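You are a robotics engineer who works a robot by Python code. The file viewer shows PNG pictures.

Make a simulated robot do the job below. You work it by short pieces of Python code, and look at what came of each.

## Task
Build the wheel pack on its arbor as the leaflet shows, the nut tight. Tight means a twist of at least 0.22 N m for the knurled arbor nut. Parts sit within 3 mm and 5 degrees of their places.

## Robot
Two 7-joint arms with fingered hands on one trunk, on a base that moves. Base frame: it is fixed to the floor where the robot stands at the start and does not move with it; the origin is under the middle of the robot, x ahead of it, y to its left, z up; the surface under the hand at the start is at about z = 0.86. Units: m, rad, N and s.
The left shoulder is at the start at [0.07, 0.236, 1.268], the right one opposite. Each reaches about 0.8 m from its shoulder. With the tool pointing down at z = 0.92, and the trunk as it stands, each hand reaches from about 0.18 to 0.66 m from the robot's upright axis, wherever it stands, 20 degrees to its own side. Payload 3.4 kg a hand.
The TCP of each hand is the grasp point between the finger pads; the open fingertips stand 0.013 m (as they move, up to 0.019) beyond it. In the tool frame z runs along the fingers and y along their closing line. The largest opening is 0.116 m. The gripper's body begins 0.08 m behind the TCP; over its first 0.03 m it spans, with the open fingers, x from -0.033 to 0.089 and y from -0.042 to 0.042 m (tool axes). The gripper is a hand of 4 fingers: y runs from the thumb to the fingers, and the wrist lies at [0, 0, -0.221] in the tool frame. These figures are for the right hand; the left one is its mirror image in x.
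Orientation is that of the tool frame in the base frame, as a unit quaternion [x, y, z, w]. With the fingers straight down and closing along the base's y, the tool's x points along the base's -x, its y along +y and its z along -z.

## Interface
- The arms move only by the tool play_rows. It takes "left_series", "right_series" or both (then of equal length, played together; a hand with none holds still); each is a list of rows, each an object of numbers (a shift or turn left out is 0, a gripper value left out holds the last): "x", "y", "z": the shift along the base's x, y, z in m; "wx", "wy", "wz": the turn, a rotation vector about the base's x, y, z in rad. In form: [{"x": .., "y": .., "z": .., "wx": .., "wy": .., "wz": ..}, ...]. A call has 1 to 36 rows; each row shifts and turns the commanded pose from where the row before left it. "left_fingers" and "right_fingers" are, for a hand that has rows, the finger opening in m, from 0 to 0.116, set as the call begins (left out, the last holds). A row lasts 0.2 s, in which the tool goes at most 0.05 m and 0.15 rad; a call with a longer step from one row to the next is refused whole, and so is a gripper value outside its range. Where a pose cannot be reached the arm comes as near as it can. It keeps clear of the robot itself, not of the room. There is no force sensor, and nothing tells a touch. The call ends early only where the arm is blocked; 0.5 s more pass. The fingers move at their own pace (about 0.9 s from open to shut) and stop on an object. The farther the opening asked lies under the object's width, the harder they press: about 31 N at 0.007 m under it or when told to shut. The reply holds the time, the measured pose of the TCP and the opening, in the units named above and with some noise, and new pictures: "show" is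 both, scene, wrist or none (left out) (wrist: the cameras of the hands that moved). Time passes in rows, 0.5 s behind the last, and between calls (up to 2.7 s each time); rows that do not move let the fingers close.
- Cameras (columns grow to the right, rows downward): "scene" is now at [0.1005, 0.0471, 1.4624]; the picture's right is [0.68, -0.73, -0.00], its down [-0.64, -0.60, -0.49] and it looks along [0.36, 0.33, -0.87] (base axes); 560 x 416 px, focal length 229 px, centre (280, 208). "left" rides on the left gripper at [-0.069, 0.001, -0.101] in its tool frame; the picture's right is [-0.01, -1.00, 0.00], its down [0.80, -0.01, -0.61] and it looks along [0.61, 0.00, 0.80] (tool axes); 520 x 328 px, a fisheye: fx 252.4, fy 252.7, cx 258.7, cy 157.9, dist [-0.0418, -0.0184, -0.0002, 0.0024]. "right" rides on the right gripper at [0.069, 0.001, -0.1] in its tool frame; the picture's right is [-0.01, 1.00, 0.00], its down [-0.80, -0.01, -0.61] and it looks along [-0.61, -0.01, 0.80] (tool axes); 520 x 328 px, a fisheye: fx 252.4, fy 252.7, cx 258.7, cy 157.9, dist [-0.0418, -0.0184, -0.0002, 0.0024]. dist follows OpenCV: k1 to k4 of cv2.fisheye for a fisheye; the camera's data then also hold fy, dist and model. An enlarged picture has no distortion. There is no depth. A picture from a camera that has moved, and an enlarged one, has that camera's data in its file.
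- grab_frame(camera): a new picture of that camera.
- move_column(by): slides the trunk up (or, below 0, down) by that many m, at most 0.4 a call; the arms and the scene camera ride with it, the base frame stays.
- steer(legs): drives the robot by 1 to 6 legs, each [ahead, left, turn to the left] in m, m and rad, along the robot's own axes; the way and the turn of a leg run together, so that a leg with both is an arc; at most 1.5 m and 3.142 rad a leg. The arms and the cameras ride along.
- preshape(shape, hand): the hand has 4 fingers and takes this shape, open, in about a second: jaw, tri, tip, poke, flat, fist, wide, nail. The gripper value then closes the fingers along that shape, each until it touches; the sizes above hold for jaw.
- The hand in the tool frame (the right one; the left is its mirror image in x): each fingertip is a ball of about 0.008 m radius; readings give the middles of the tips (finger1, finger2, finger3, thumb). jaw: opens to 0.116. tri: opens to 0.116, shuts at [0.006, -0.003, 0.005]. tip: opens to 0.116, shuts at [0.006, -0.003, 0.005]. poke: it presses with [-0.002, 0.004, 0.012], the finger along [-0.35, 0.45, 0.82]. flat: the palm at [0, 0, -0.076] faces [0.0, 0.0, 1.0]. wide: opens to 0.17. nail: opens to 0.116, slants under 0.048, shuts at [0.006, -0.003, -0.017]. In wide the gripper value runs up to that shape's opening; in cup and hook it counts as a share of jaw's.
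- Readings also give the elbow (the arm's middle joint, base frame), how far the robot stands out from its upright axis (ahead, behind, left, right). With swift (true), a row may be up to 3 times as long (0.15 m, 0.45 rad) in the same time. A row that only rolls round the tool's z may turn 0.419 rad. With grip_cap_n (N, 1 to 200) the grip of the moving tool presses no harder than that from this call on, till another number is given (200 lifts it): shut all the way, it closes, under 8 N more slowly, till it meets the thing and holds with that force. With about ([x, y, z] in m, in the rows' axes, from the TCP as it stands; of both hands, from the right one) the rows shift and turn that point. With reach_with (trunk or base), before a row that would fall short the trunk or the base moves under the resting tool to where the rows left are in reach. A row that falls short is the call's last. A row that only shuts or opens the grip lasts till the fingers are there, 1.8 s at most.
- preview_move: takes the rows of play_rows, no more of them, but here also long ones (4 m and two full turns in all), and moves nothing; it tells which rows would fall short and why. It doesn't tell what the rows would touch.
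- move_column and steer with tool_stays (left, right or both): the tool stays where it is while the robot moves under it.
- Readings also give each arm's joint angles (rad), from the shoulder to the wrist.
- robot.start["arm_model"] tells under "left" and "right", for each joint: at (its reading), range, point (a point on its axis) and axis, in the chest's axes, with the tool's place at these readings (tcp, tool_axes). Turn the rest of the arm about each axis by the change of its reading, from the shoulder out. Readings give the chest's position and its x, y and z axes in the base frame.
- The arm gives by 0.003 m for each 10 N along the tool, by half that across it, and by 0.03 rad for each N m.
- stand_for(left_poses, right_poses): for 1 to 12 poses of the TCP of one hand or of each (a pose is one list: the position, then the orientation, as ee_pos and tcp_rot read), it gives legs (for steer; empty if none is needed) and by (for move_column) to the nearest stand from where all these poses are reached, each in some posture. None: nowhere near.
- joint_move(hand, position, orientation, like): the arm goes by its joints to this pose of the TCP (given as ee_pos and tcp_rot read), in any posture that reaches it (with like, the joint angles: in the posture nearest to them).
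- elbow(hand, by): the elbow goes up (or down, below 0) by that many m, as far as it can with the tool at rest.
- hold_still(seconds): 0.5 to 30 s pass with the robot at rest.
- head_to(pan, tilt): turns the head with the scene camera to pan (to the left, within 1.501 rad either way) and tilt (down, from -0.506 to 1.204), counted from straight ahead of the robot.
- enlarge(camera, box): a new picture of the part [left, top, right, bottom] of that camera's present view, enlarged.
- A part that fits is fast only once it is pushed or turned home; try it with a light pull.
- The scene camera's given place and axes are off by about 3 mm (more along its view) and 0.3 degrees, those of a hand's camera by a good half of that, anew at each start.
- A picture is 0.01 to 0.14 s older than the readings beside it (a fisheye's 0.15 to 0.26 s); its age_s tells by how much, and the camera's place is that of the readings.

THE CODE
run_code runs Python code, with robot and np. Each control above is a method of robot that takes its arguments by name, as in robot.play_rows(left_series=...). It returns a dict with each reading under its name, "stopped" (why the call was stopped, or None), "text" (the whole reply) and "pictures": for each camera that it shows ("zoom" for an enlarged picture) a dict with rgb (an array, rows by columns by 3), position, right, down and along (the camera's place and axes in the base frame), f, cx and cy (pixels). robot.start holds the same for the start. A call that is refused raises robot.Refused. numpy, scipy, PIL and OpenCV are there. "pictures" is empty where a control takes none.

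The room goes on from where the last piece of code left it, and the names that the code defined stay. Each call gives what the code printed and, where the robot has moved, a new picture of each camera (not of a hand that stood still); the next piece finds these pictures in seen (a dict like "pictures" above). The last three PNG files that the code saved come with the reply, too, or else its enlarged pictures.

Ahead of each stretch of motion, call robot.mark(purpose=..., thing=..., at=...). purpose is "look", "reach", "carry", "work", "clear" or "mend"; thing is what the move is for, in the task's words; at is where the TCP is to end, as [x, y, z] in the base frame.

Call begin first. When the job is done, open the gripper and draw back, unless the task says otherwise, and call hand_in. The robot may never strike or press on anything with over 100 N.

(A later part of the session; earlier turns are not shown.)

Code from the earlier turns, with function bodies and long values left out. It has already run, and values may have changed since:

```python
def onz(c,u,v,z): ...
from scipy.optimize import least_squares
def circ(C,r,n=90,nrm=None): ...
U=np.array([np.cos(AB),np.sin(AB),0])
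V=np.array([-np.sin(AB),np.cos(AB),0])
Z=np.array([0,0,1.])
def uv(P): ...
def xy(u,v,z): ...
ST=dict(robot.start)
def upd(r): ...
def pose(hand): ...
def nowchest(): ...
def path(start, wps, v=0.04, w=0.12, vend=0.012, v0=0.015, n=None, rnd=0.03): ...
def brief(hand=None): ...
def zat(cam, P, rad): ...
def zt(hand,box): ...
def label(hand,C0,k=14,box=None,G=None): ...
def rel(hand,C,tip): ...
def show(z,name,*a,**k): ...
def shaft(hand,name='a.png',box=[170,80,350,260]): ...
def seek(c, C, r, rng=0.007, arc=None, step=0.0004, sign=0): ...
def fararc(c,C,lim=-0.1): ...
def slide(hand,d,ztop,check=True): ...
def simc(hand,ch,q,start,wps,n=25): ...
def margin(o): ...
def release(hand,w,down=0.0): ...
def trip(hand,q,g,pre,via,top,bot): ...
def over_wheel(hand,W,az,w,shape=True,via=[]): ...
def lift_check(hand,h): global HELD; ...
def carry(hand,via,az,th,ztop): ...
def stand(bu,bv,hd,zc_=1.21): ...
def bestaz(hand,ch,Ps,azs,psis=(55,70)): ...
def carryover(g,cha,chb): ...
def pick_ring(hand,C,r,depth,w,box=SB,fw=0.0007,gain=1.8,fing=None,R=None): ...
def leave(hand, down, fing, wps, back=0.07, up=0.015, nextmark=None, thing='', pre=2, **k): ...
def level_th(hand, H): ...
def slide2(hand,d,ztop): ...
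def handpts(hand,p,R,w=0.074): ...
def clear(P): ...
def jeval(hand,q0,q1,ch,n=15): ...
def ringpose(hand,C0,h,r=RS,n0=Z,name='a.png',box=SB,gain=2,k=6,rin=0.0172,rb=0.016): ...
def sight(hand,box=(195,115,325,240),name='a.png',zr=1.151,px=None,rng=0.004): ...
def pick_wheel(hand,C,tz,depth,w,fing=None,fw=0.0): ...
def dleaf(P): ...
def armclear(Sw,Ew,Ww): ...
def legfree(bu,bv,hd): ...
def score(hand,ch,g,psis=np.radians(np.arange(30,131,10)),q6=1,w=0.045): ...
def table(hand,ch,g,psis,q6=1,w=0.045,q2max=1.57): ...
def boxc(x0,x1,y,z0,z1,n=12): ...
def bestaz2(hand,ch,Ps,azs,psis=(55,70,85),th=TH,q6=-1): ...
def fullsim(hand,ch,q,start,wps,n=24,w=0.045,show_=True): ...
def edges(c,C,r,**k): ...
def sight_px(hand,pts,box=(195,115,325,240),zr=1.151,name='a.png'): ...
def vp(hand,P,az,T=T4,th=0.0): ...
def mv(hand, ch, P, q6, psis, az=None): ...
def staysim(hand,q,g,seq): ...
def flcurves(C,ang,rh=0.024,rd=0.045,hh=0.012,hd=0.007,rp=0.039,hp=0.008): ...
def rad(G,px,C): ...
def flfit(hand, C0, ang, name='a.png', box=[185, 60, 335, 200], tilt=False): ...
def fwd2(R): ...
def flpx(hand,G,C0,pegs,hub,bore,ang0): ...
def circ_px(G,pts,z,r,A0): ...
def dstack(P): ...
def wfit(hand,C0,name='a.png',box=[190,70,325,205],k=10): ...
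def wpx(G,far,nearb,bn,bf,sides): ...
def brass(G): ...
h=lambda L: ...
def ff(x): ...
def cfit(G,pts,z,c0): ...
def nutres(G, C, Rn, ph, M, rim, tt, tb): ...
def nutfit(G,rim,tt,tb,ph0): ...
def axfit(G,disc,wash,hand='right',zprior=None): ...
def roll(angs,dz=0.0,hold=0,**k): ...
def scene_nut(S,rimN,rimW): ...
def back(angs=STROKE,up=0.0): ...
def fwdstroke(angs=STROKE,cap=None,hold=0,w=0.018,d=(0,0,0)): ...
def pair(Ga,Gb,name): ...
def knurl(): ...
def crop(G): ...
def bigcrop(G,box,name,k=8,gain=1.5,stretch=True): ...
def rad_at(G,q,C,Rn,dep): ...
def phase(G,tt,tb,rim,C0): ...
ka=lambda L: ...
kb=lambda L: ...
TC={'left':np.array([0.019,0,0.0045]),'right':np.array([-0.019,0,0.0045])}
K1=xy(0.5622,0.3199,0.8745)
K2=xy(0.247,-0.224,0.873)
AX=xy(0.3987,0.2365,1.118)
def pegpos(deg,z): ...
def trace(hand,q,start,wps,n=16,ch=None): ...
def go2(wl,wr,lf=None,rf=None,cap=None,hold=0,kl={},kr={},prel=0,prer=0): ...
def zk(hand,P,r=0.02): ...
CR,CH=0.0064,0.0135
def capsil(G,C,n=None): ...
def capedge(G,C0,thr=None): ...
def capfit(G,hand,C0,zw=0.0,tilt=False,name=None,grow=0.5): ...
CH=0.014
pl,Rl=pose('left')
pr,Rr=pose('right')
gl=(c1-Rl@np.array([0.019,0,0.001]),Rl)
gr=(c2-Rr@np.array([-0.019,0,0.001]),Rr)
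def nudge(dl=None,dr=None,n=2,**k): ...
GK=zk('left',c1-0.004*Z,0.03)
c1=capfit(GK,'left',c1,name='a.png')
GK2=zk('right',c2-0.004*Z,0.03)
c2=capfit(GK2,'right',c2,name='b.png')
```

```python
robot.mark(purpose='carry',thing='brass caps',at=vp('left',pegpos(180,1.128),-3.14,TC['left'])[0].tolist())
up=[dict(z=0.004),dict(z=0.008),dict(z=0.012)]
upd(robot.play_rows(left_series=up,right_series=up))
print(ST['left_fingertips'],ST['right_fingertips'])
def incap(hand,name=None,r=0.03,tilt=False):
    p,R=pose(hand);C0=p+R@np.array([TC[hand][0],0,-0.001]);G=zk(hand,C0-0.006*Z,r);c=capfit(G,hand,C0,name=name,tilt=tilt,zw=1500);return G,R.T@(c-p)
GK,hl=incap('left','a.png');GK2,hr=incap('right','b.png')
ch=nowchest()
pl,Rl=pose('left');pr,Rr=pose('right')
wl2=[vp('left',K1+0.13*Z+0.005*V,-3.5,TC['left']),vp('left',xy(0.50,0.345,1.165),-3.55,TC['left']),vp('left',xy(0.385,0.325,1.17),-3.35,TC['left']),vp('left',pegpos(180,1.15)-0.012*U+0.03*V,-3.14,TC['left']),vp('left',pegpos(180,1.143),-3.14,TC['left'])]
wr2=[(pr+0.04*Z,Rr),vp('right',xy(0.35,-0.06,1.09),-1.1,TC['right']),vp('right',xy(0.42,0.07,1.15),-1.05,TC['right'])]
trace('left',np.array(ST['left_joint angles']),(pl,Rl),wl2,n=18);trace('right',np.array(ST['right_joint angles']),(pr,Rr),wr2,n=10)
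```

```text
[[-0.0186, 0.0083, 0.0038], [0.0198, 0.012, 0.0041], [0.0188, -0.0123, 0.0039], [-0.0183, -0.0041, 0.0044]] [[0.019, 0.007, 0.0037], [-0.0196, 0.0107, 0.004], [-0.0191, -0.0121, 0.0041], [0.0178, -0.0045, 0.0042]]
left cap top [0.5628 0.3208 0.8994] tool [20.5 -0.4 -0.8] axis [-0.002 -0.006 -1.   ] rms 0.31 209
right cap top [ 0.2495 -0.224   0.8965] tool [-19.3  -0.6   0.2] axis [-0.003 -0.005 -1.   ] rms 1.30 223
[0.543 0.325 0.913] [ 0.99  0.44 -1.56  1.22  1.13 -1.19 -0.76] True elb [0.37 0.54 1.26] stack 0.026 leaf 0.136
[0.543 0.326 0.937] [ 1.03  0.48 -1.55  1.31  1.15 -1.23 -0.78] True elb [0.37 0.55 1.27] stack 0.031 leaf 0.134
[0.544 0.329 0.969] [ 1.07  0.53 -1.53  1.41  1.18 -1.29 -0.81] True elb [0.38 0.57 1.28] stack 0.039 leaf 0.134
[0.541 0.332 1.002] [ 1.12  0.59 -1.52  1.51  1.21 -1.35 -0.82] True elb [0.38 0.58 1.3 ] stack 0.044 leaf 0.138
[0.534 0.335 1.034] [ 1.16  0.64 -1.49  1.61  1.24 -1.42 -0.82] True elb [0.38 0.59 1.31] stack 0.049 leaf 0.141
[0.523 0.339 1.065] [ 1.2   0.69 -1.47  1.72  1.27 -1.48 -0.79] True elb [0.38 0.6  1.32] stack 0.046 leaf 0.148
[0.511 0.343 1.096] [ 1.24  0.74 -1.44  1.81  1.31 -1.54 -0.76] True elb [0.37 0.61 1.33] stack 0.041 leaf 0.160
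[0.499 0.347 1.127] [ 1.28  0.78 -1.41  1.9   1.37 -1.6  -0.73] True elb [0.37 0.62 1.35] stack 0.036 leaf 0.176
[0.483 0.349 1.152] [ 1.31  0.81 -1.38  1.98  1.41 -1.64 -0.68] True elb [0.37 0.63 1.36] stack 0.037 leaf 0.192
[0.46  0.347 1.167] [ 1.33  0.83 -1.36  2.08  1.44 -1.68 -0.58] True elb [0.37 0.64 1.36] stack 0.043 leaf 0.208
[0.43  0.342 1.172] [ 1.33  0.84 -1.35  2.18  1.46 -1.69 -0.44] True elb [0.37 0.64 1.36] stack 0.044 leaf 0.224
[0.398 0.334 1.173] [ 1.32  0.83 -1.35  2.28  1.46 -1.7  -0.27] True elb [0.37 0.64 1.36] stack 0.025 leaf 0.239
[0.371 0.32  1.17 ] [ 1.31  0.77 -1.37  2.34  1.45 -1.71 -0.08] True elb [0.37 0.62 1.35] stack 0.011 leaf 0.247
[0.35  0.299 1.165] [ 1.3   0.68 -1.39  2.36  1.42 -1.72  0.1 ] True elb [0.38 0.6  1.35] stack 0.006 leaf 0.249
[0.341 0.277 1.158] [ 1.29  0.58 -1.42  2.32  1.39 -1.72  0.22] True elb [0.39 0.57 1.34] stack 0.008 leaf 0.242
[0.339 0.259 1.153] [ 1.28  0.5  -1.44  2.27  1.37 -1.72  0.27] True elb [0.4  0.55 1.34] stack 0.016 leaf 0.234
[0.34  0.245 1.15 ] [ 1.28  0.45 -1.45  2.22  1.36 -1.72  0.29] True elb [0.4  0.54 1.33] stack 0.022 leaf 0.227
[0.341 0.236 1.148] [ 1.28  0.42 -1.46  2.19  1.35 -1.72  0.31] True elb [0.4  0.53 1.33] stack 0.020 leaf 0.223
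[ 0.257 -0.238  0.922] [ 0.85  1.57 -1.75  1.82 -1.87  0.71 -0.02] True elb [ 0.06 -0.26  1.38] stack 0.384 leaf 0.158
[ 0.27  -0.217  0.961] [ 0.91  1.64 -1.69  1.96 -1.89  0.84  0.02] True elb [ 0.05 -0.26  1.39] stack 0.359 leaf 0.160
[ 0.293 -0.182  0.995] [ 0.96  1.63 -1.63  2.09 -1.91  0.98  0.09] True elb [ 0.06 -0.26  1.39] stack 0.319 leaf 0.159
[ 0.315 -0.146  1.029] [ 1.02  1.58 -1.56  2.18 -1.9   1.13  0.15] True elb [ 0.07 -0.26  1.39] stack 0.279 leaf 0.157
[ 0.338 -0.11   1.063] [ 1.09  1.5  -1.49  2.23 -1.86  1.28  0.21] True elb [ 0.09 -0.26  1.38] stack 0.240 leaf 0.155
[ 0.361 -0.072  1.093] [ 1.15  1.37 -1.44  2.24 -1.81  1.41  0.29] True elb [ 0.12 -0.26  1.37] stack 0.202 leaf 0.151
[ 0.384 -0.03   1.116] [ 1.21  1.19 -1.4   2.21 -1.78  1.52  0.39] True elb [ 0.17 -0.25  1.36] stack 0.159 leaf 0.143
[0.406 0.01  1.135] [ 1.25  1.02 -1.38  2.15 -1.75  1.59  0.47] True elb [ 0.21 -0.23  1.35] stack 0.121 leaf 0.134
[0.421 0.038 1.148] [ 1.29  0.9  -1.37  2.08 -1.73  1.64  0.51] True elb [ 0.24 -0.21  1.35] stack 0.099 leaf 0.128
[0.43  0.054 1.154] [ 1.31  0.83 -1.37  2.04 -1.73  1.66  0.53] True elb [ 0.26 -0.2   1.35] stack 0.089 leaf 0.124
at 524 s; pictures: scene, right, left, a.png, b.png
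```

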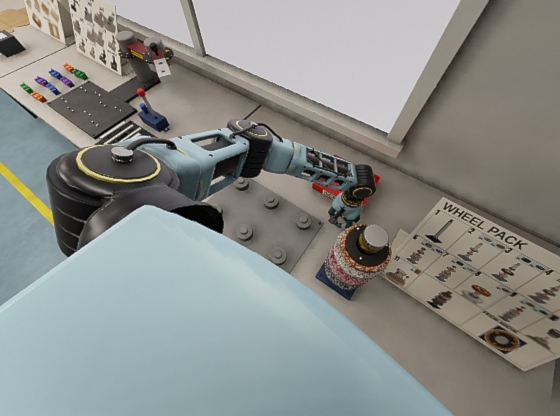

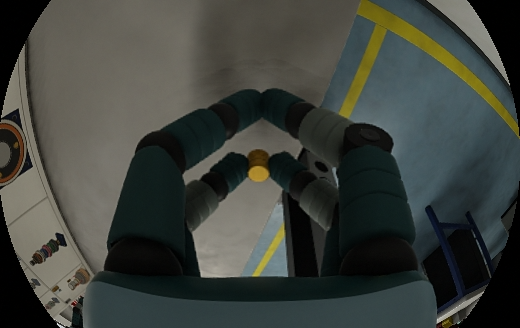

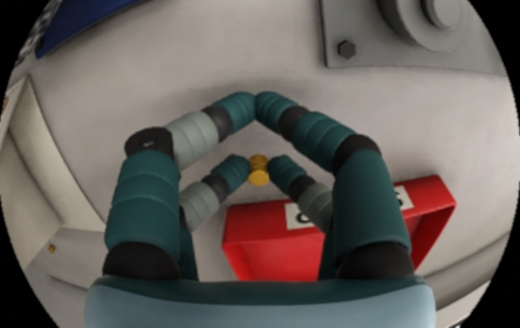

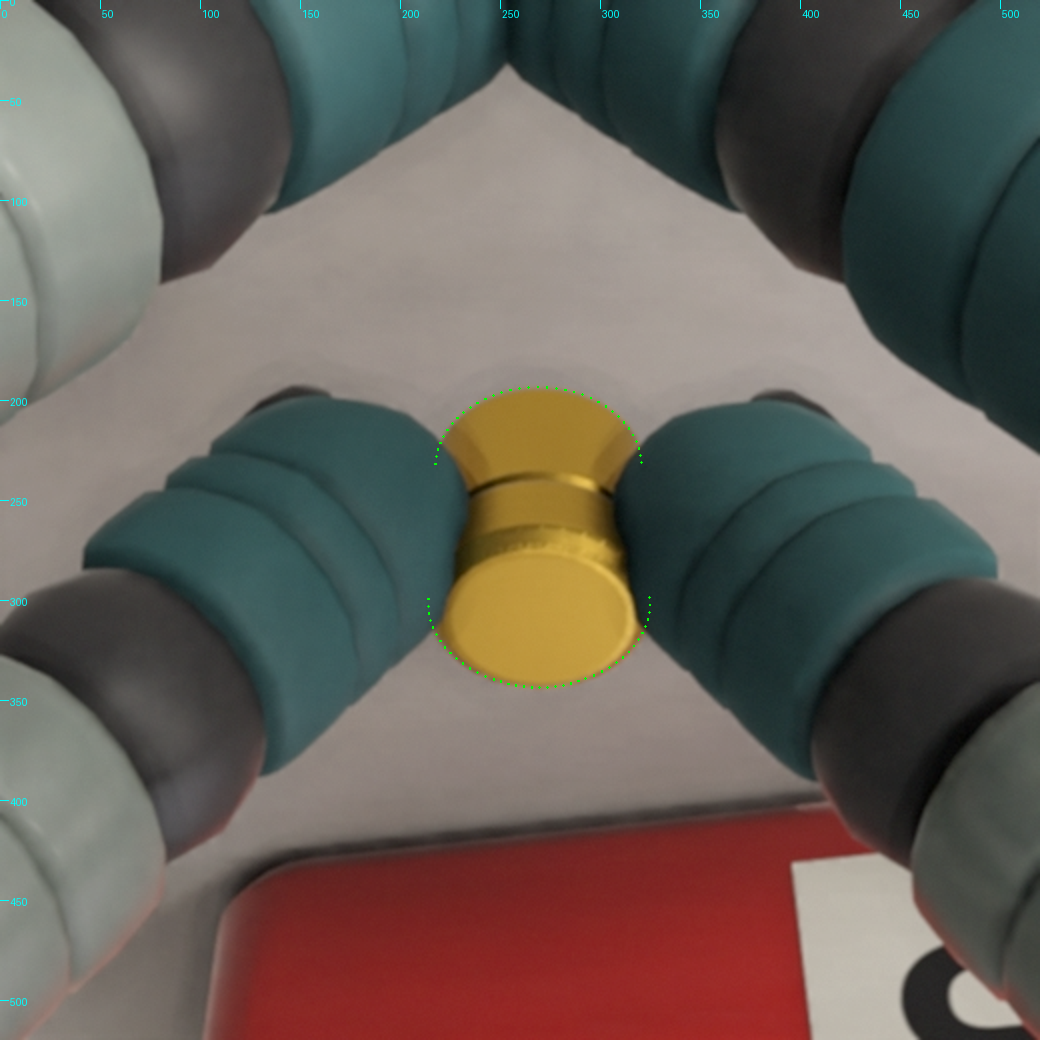

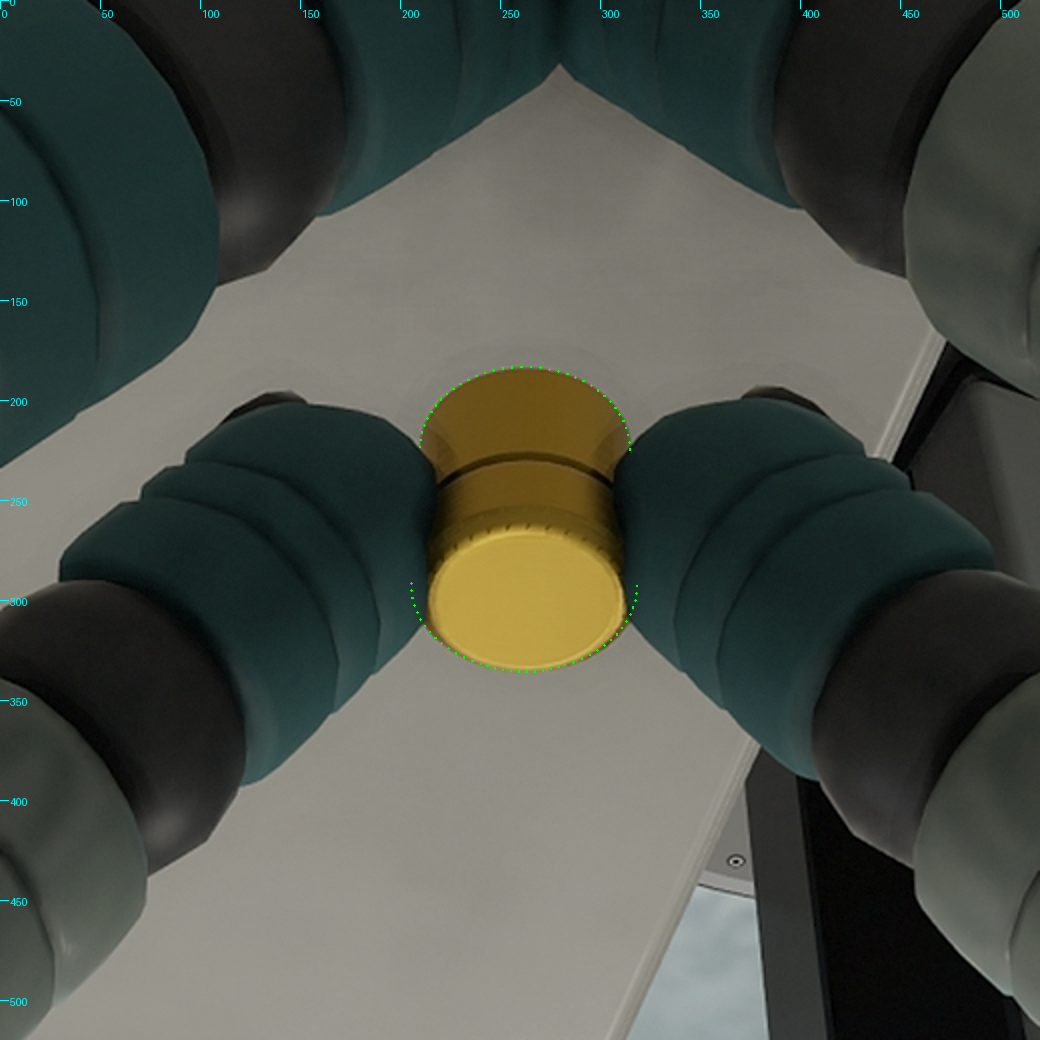

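```python
def dnut(hand,p,R):
    s=TC[hand][0];L=[[s,0,0.014,0.0064]]+[[a,b*y,z,r] for a in (s,-s) for b in (1,-1) for y,z,r in ((0.012,0.004,0.0085),(0.022,-0.008,0.009),(0.032,-0.02,0.01),(0.046,-0.04,0.012),(0.04,-0.06,0.014))]
    L=np.array(L);P=L[:,:3]@R.T+p;r=np.linalg.norm((P-AX)[:,:2],axis=1)
    return (np.minimum(np.hypot(np.maximum(r-0.0252,0),np.maximum(P[:,2]-1.173,0)),np.hypot(np.maximum(r-0.0625,0),np.maximum(P[:,2]-1.118,0)))-L[:,3]).min()
wl2=[vp('left',K1+0.13*Z+0.005*V,-3.5,TC['left']),vp('left',xy(0.50,0.345,1.17),-3.55,TC['left']),vp('left',xy(0.385,0.335,1.18),-3.4,TC['left']),vp('left',xy(0.338,0.27,1.165),-3.2,TC['left']),vp('left',pegpos(180,1.146)-0.002*U,-3.14,TC['left'])]
print(np.round([dnut('left',*x) for x in path((pl,Rl),wl2,n=30,rnd=0.03)],3))
go2(wl2,wr2,hold=2,kl=dict(v=0.035,v0=0.014,vend=0.006,rnd=0.03),kr=dict(v=0.035,v0=0.014,vend=0.01,rnd=0.04))
brief();print(ST['left_fingertips'],ST['right_fingertips'])
GK,hl=incap('left','a.png');GK2,hr=incap('right',None)
G=zt('left',(200,100,320,220));show(G,'b.png',gain=1.5,curves=[circ(pegpos(180,1.1255),0.00225)])
S=zat('scene',pegpos(180,1.13),0.035);show(S,'c.png',gain=1.6)
```

```text
[0.051 0.051 0.051 0.051 0.051 0.051 0.049 0.045 0.04  0.036 0.034 0.04  0.05  0.061 0.062 0.061 0.056 0.051 0.045 0.043 0.039 0.034 0.027 0.025 0.023 0.02
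 0.017 0.013 0.01  0.009]
left tcp [0.2469 0.3283 1.149 ] pinch uv [0.3568 0.2337 1.1441] tilt 0.2 w 0.0 q [1.311, 0.394, -1.466, 2.196, 1.372, -1.714, 0.335] elb [0.41 0.53 1.34]
right tcp [0.3904 0.186  1.1547] pinch uv [0.4196 0.0698 1.1496] tilt 0.4 w 0.0008 q [1.325, 0.845, -1.375, 2.061, -1.714, 1.662, 0.538] elb [ 0.25 -0.19  1.35]
t 528.2 base [-0.0444, 0.2612, 0.191] chest [-0.0369, 0.26, 1.3999] stopped None
[[-0.0186, 0.0083, 0.0038], [0.0186, 0.0106, 0.0045], [0.0188, -0.0123, 0.0039], [-0.0183, -0.0041, 0.0044]] [[0.019, 0.007, 0.0037], [-0.0196, 0.0107, 0.004], [-0.0191, -0.0121, 0.0041], [0.0178, -0.0045, 0.0042]]
left cap top [0.3108 0.2344 1.2142] tool [-26.7  -0.7 -65.3] axis [ 0.004  0.001 -1.   ] rms 50.05 675
right cap top [0.4209 0.0702 1.1549] tool [-18.6  -1.3  -0.3] axis [ 0.006  0.004 -1.   ] rms 1.93 209
at 528 s; pictures: scene, right, left, a.png, b.png, c.png
```

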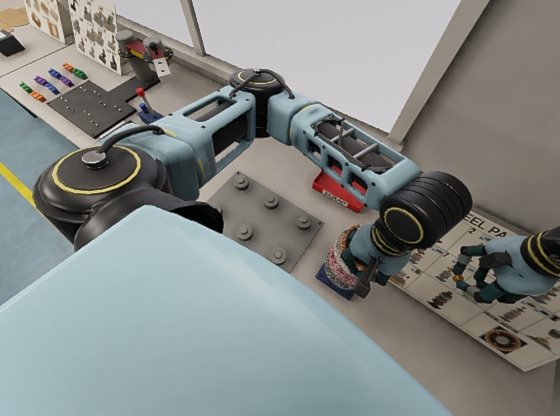

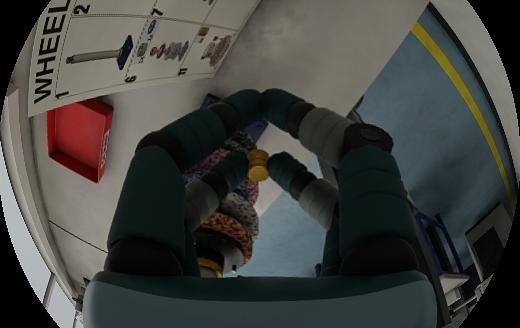

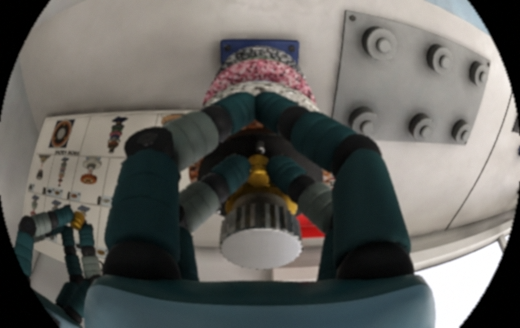

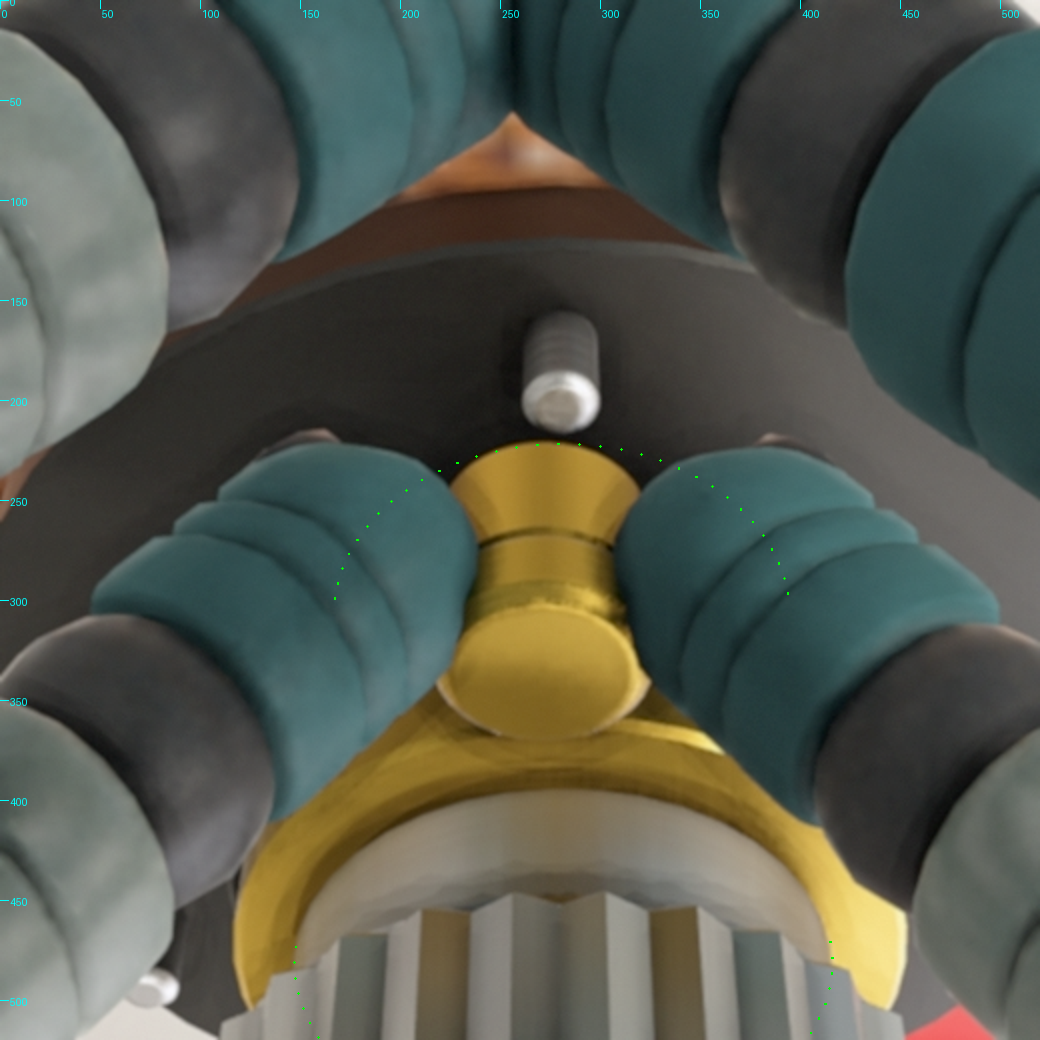

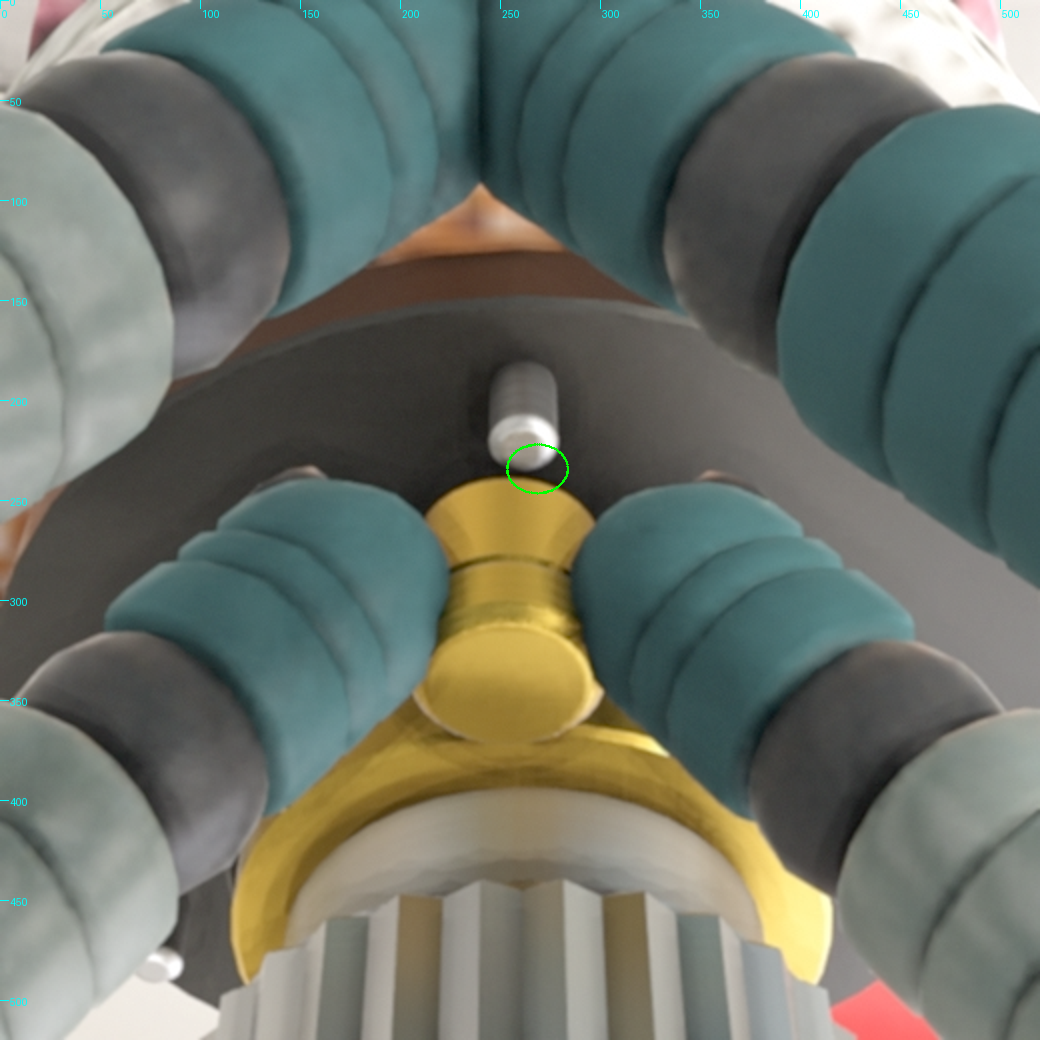

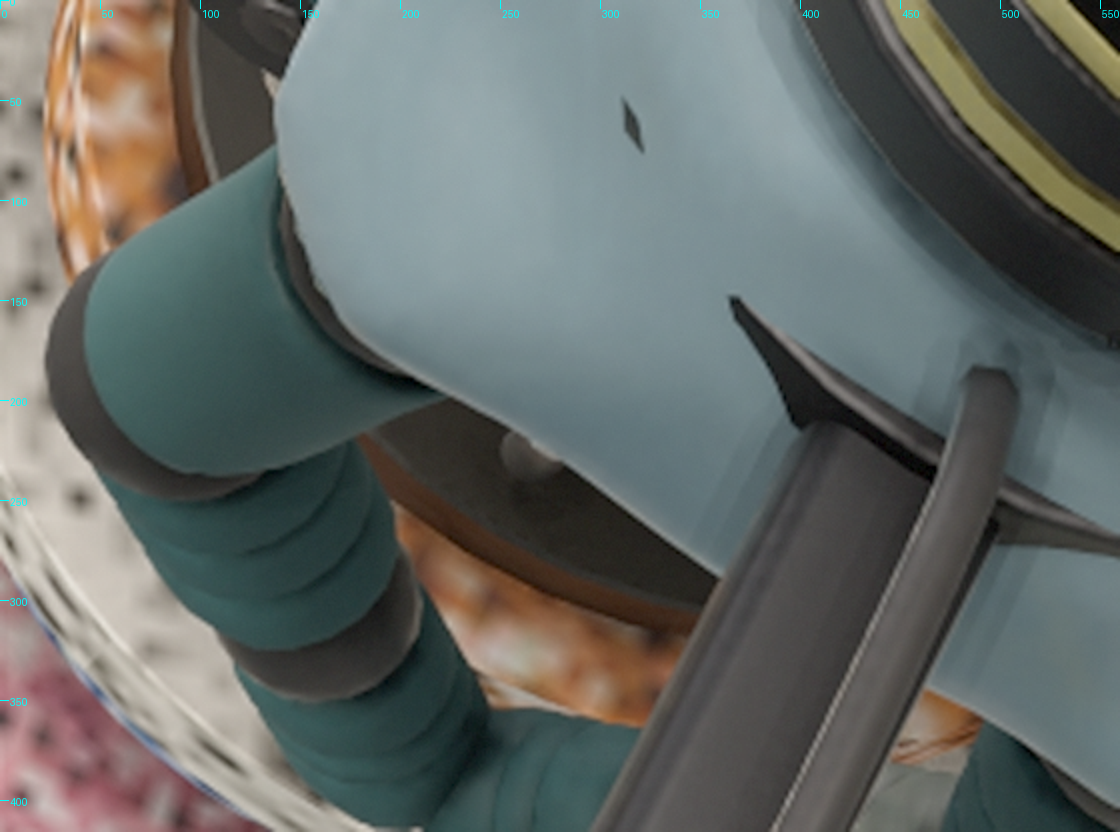

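```python
def topfit(G,hand,disc=(),wash=(),collar=(),teeth=(),pegs=(),peg=None,base=None,name=None):
    p,R=pose(hand)
    def ff(c): return np.array([rad(G,q,c-0.0136*Z)-0.0467 for q in disc]+[rad(G,q,c+0.0058*Z)-0.024 for q in wash]+[rad(G,q,c+0.0078*Z)-0.01885 for q in collar]+[rad(G,q,c+0.0228*Z)-0.0251 for q in teeth]+[rad(G,q,c-0.0064*Z)-0.039 for q in list(pegs)+[peg]])
    s=least_squares(ff,np.r_[AX[:2],1.131],x_scale=0.001);c=s.x;P=onz(G,*peg,c[2]-0.0064)
    print('hub top',uv(c),(s.fun*1e3).round(1));print('peg top',uv(P),'tool',(R.T@(P-p)*1e3).round(1))
    if base is not None: B=onz(G,*base,c[2]-0.0136);print('base near edge tool',(R.T@(B-p)*1e3).round(1))
    if name: show(G,name,gain=1.4,curves=[circ(c-0.0136*Z,0.0467),circ(c+0.0058*Z,0.024),circ(c+0.0078*Z,0.01885),circ(P-0.0072*Z,0.00225)])
    return c,P
GL=GK
cH,P1=topfit(GL,'left',disc=h([(550,254),(400,266),(300,290),(700,268)]),wash=h([(235,930),(906,940)]),collar=h([(560,789),(450,805),(360,855),(305,925),(670,805),(770,865),(825,935)]),teeth=h([(422,909),(513,893),(607,892),(697,906),(780,933),(340,935)]),pegs=h([(153,988)]),peg=(561/2,404/2),base=(561/2,311/2),name='a.png')
p,R=pose('left')
for z in (-2.5,-1.5,-0.5):
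    ct=onz(GL,541/2,675/2,(p+R@np.array([0.019,0,z*1e-3]))[2]);cb=onz(GL,545/2,440/2,(p+R@np.array([0.019,0,z*1e-3+CH-0.0002]))[2]);print(z,'top centre',(R.T@(ct-p)*1e3).round(1),'bottom near edge',(R.T@(cb-p)*1e3).round(1))
GR=zk('right',pegpos(200,1.13),0.05);show(GR,'b.png',gain=1.7,pts=[P1])
```

```text
hub top [0.3969 0.2363 1.1321] [-0.   0.4  0.6 -0.3 -0.4  0.3 -0.4 -0.2 -0.3  0.  -0.5 -1.  -0.3  0.   0.1  0.  -0.1 -0.2  0.2 -1.   0.7]
peg top [0.3573 0.2354 1.1257] tool [19.4 -1.7 23.4]
base near edge tool [16.9 -1.7 30.6]
-2.5 top centre [19.7 -0.4 -2.5] bottom near edge [13.3 -0.6 11.3]
-1.5 top centre [20.6 -0.4 -1.5] bottom near edge [14.1 -0.6 12.3]
-0.5 top centre [21.5 -0.4 -0.5] bottom near edge [14.8 -0.6 13.3]
at 528 s; pictures: a.png, b.png
```

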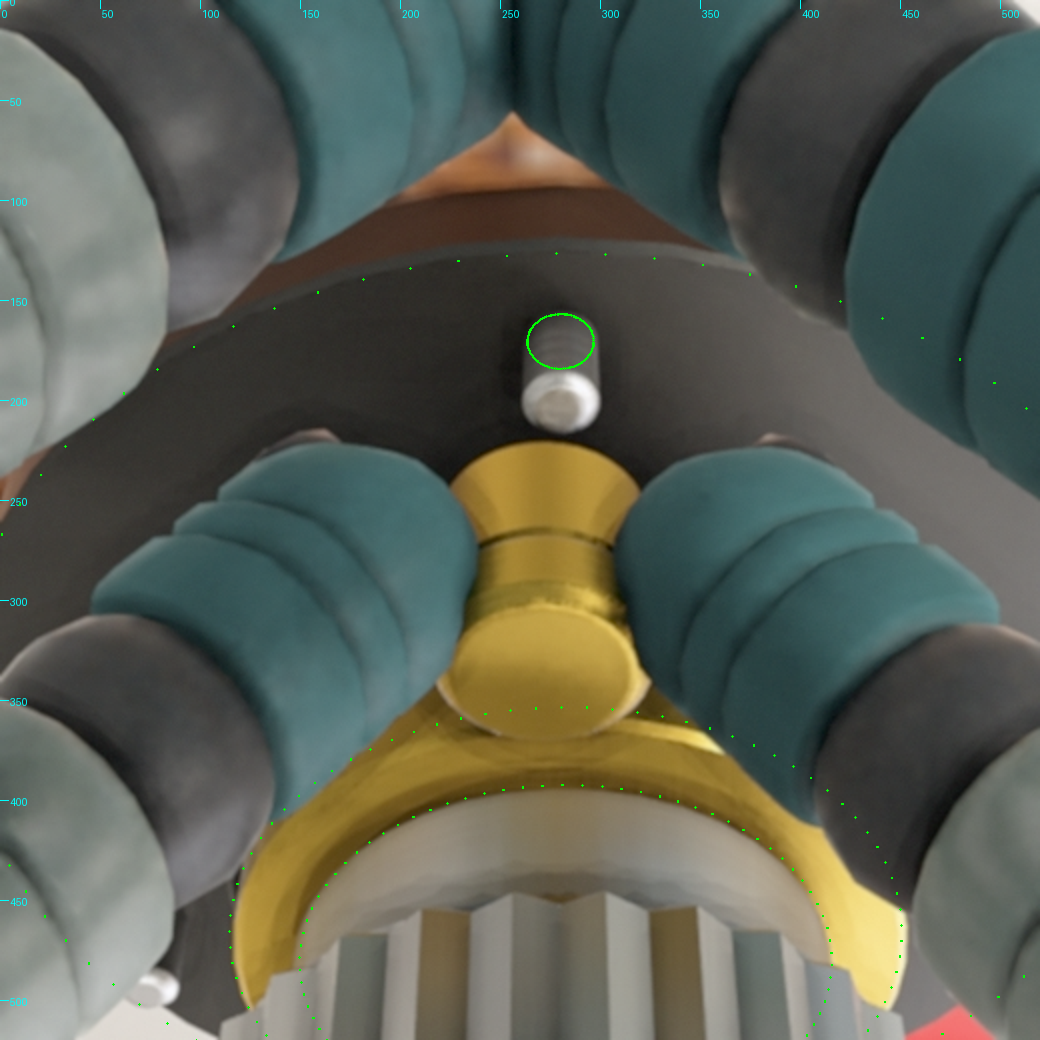

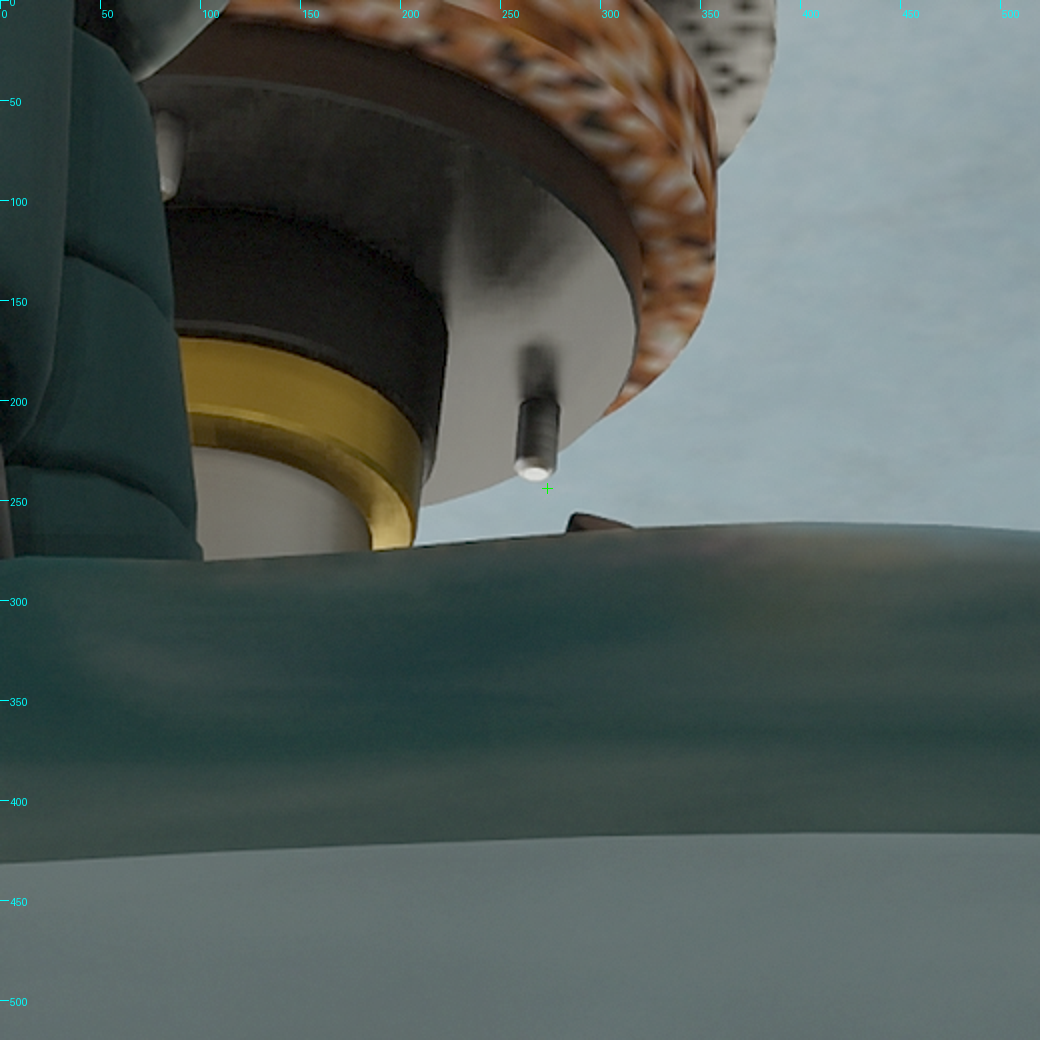

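```python
d=R@np.array([-0.0004,-0.0011,0])
upd(robot.play_rows(left_series=[dict(x=d[0],y=d[1],z=-0.003),dict(z=-0.004),dict(z=-0.0025),dict(x=0.),dict(x=0.)]))
brief('left');p,R=pose('left')
GL=zk('left',p+R@np.array([0.019,0,0.005]),0.03);show(GL,'a.png',gain=1.5)
GR=zk('right',P1,0.025);show(GR,'b.png',gain=1.7)
```

```text
left tcp [0.2488 0.3308 1.1424] pinch uv [0.3594 0.2355 1.1375] tilt 0.2 w 0.0 q [1.297, 0.407, -1.485, 2.199, 1.346, -1.7, 0.328] elb [0.4  0.53 1.33]
t 529.3 base [-0.0443, 0.2612, 0.191] chest [-0.0368, 0.2599, 1.3999] stopped None
at 529 s; pictures: scene, left, a.png, b.png
```

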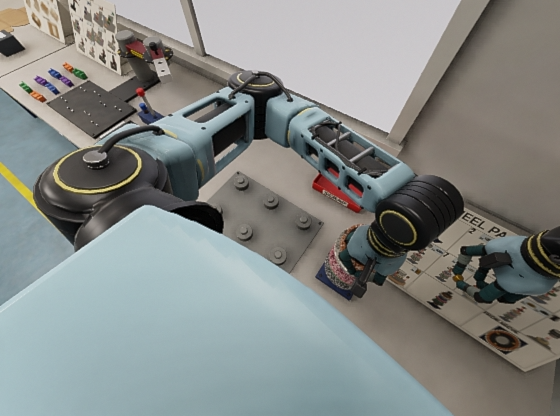

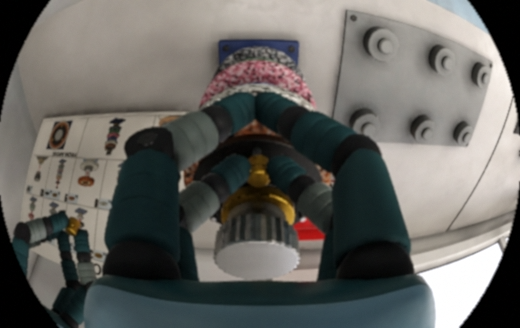

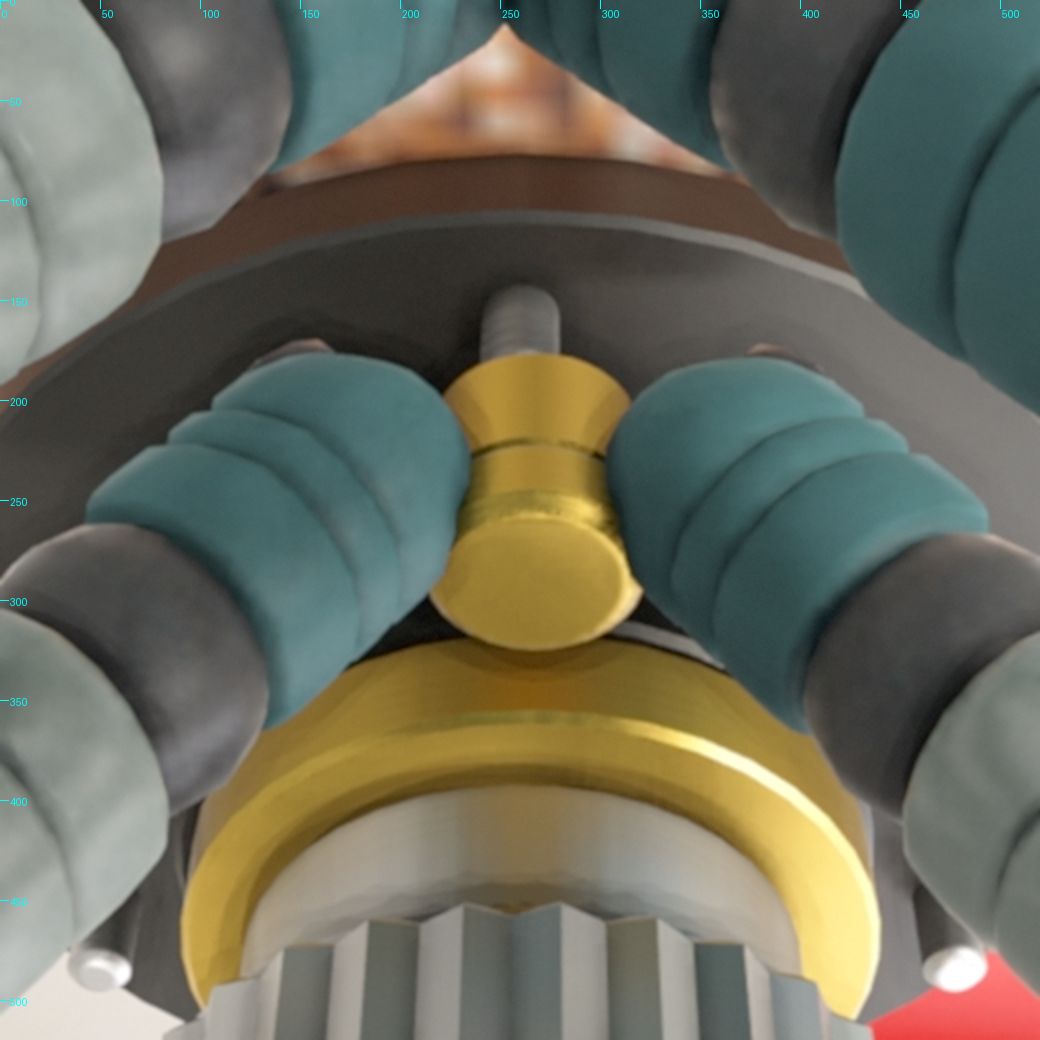

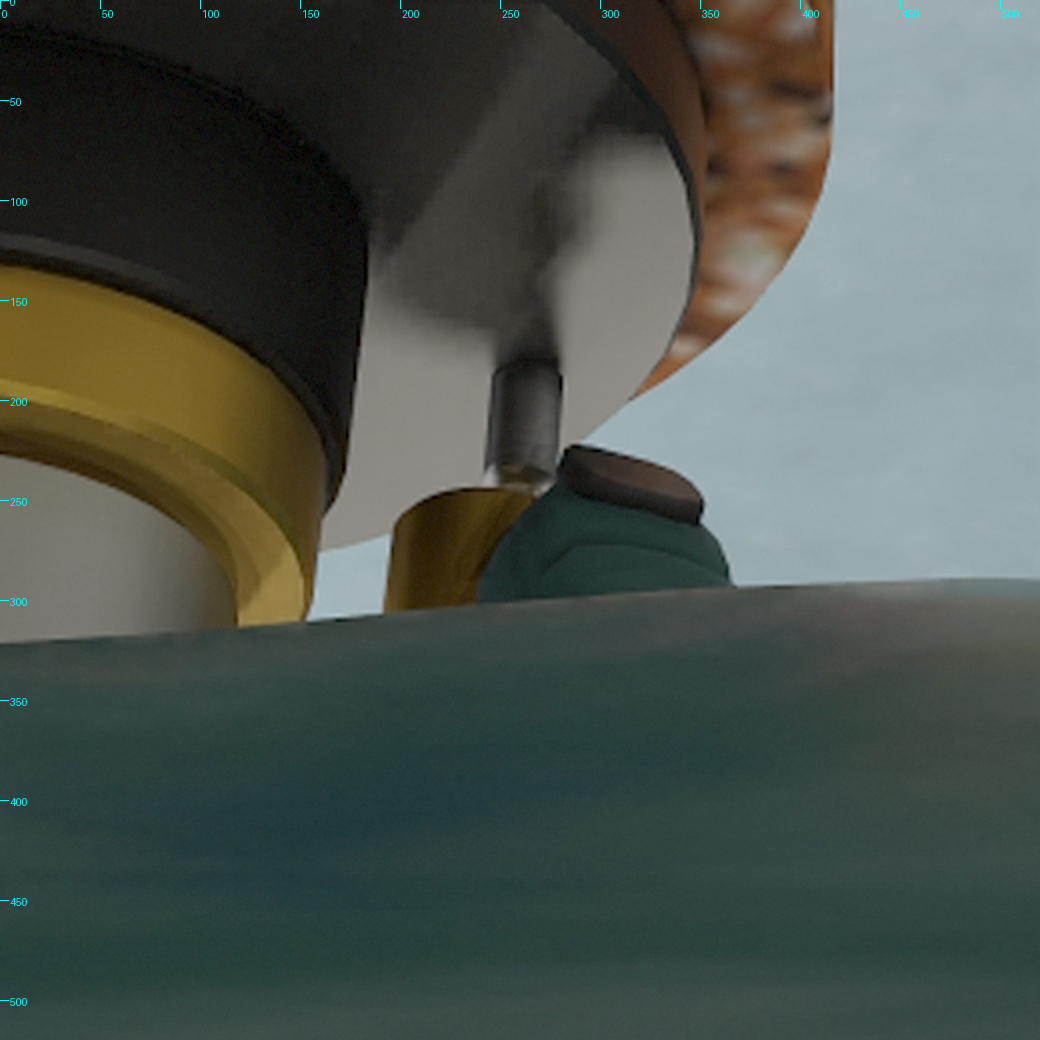

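```python
PR=0.0025
def anchor(G,P,base):
    # shift the camera so that the peg's foot (near edge) falls on the picked pixel
    G=dict(G);d=(G['position']-P)*[1,1,0];d/=np.linalg.norm(d);B=P-0.0072*Z+PR*d
    r=onz(G,*base,B[2])-G['position'];r/=np.linalg.norm(r);e=B-G['position'];G['position']=G['position']+(e-(e@r)*r);return G
def side(G,q,C,n=Z):
    r=onz(G,*q,C[2])-G['position'];m=np.cross(r,n);return abs((C-G['position'])@m)/np.linalg.norm(m)
def relfit(views,P,hand,prior=None):
    V_=[(anchor(G,P,b),arc,sd) for G,b,arc,sd in views];p,R=pose(hand)
    def ff(c):
        o=[]
        for G,arc,sd in V_:
            k=(G['position'][2]-c[2])/np.linalg.norm(G['position']-c)
            o+=[(rad(G,q,c+0.0002*Z)-CR)*k for q in arc]+[side(G,q,c)-CR for q in sd]
        if prior is not None: o.append(((c-p)@R[:,2]-prior)*0.3)
        return o
    s=least_squares(ff,P+0.002*Z,x_scale=0.001);print('cap bottom rel peg top (tool axes)',(R.T@(s.x-P)*1e3).round(2),'res',(s.fun*1e3).round(2));return s.x-P,V_
e,V_=relfit([(GL,(521/2,284/2),h([(538,353),(490,361),(450,385),(590,362),(625,388)]),h([(428,585),(643,585)])),(GR,(528/2,359/2),h([(485,488),(440,495),(405,515),(530,493)]),h([(391,540),(385,605)]))],P1,'left')
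show(V_[0][0],'a.png',gain=1.5,curves=[circ(P1+e,CR),circ(P1+e+0.014*Z,0.0052),circ(P1-0.0072*Z,PR),circ(P1,PR)]);show(V_[1][0],'b.png',gain=1.7,curves=[circ(P1+e,CR),circ(P1-0.0072*Z,PR),circ(P1-0.001*Z,PR)])
```

```text
cap bottom rel peg top (tool axes) [ 1.35 -1.08 -3.33] res [-0.07 -0.03  0.12  0.08  0.09 -0.2  -0.27  0.01 -0.08 -0.12  0.05  0.1   0.04]
at 529 s; pictures: a.png, b.png
```

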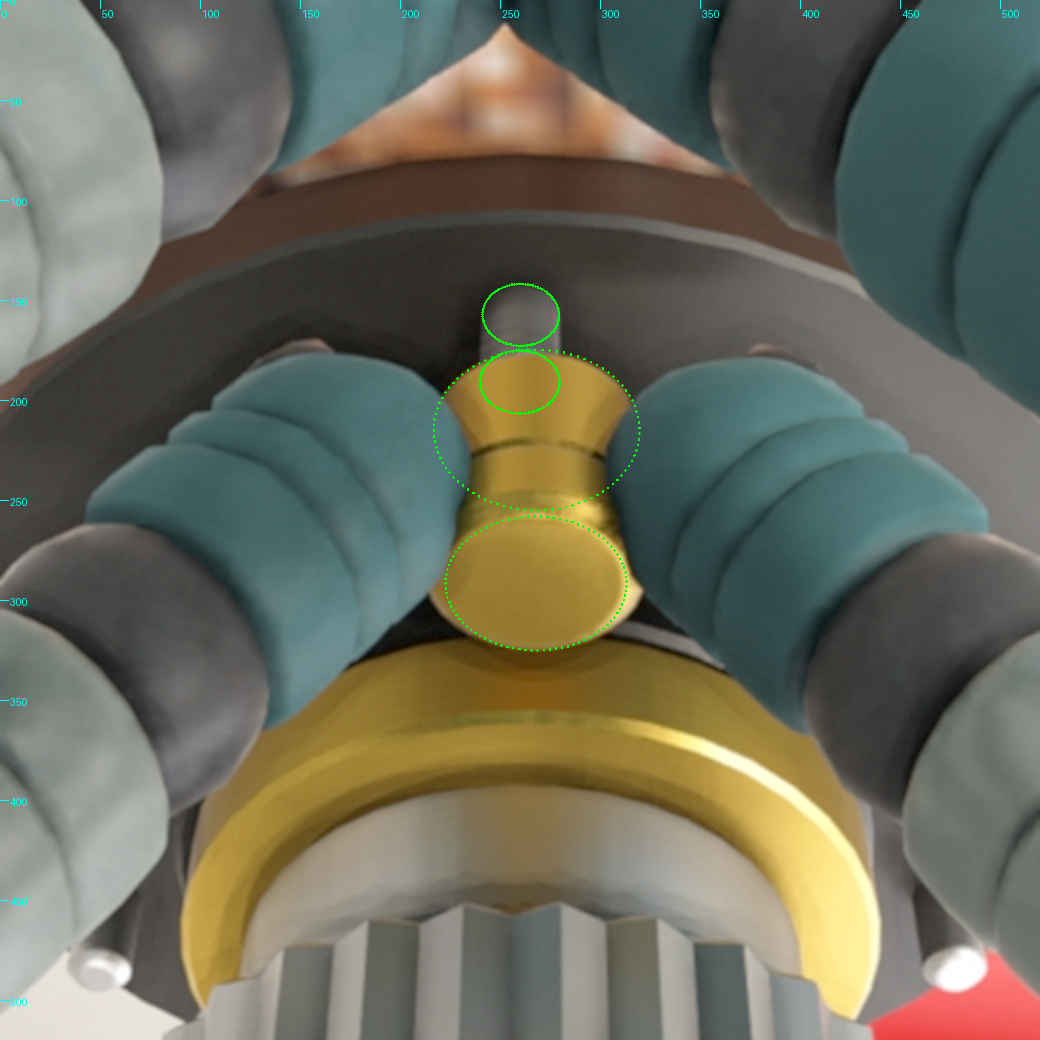

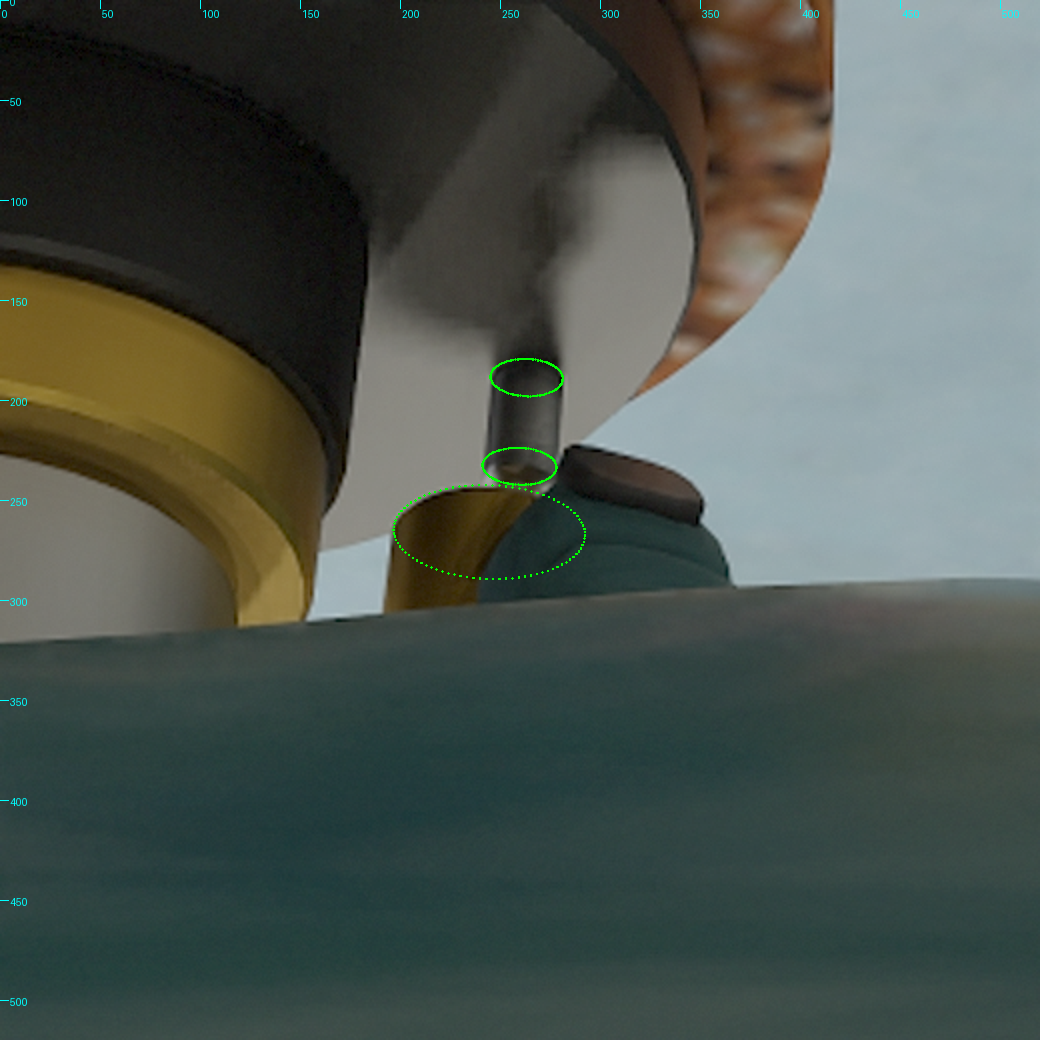

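```python
nudge((-1.3,1.05,2.3),None,n=2);p,R=pose('left')
GL=zk('left',p+R@np.array([0.019,0,0.005]),0.03);show(GL,'a.png',gain=1.5)
GR=zk('right',P1,0.025);show(GR,'b.png',gain=1.7)
```

```text
at 530 s; pictures: scene, a.png, b.png
```

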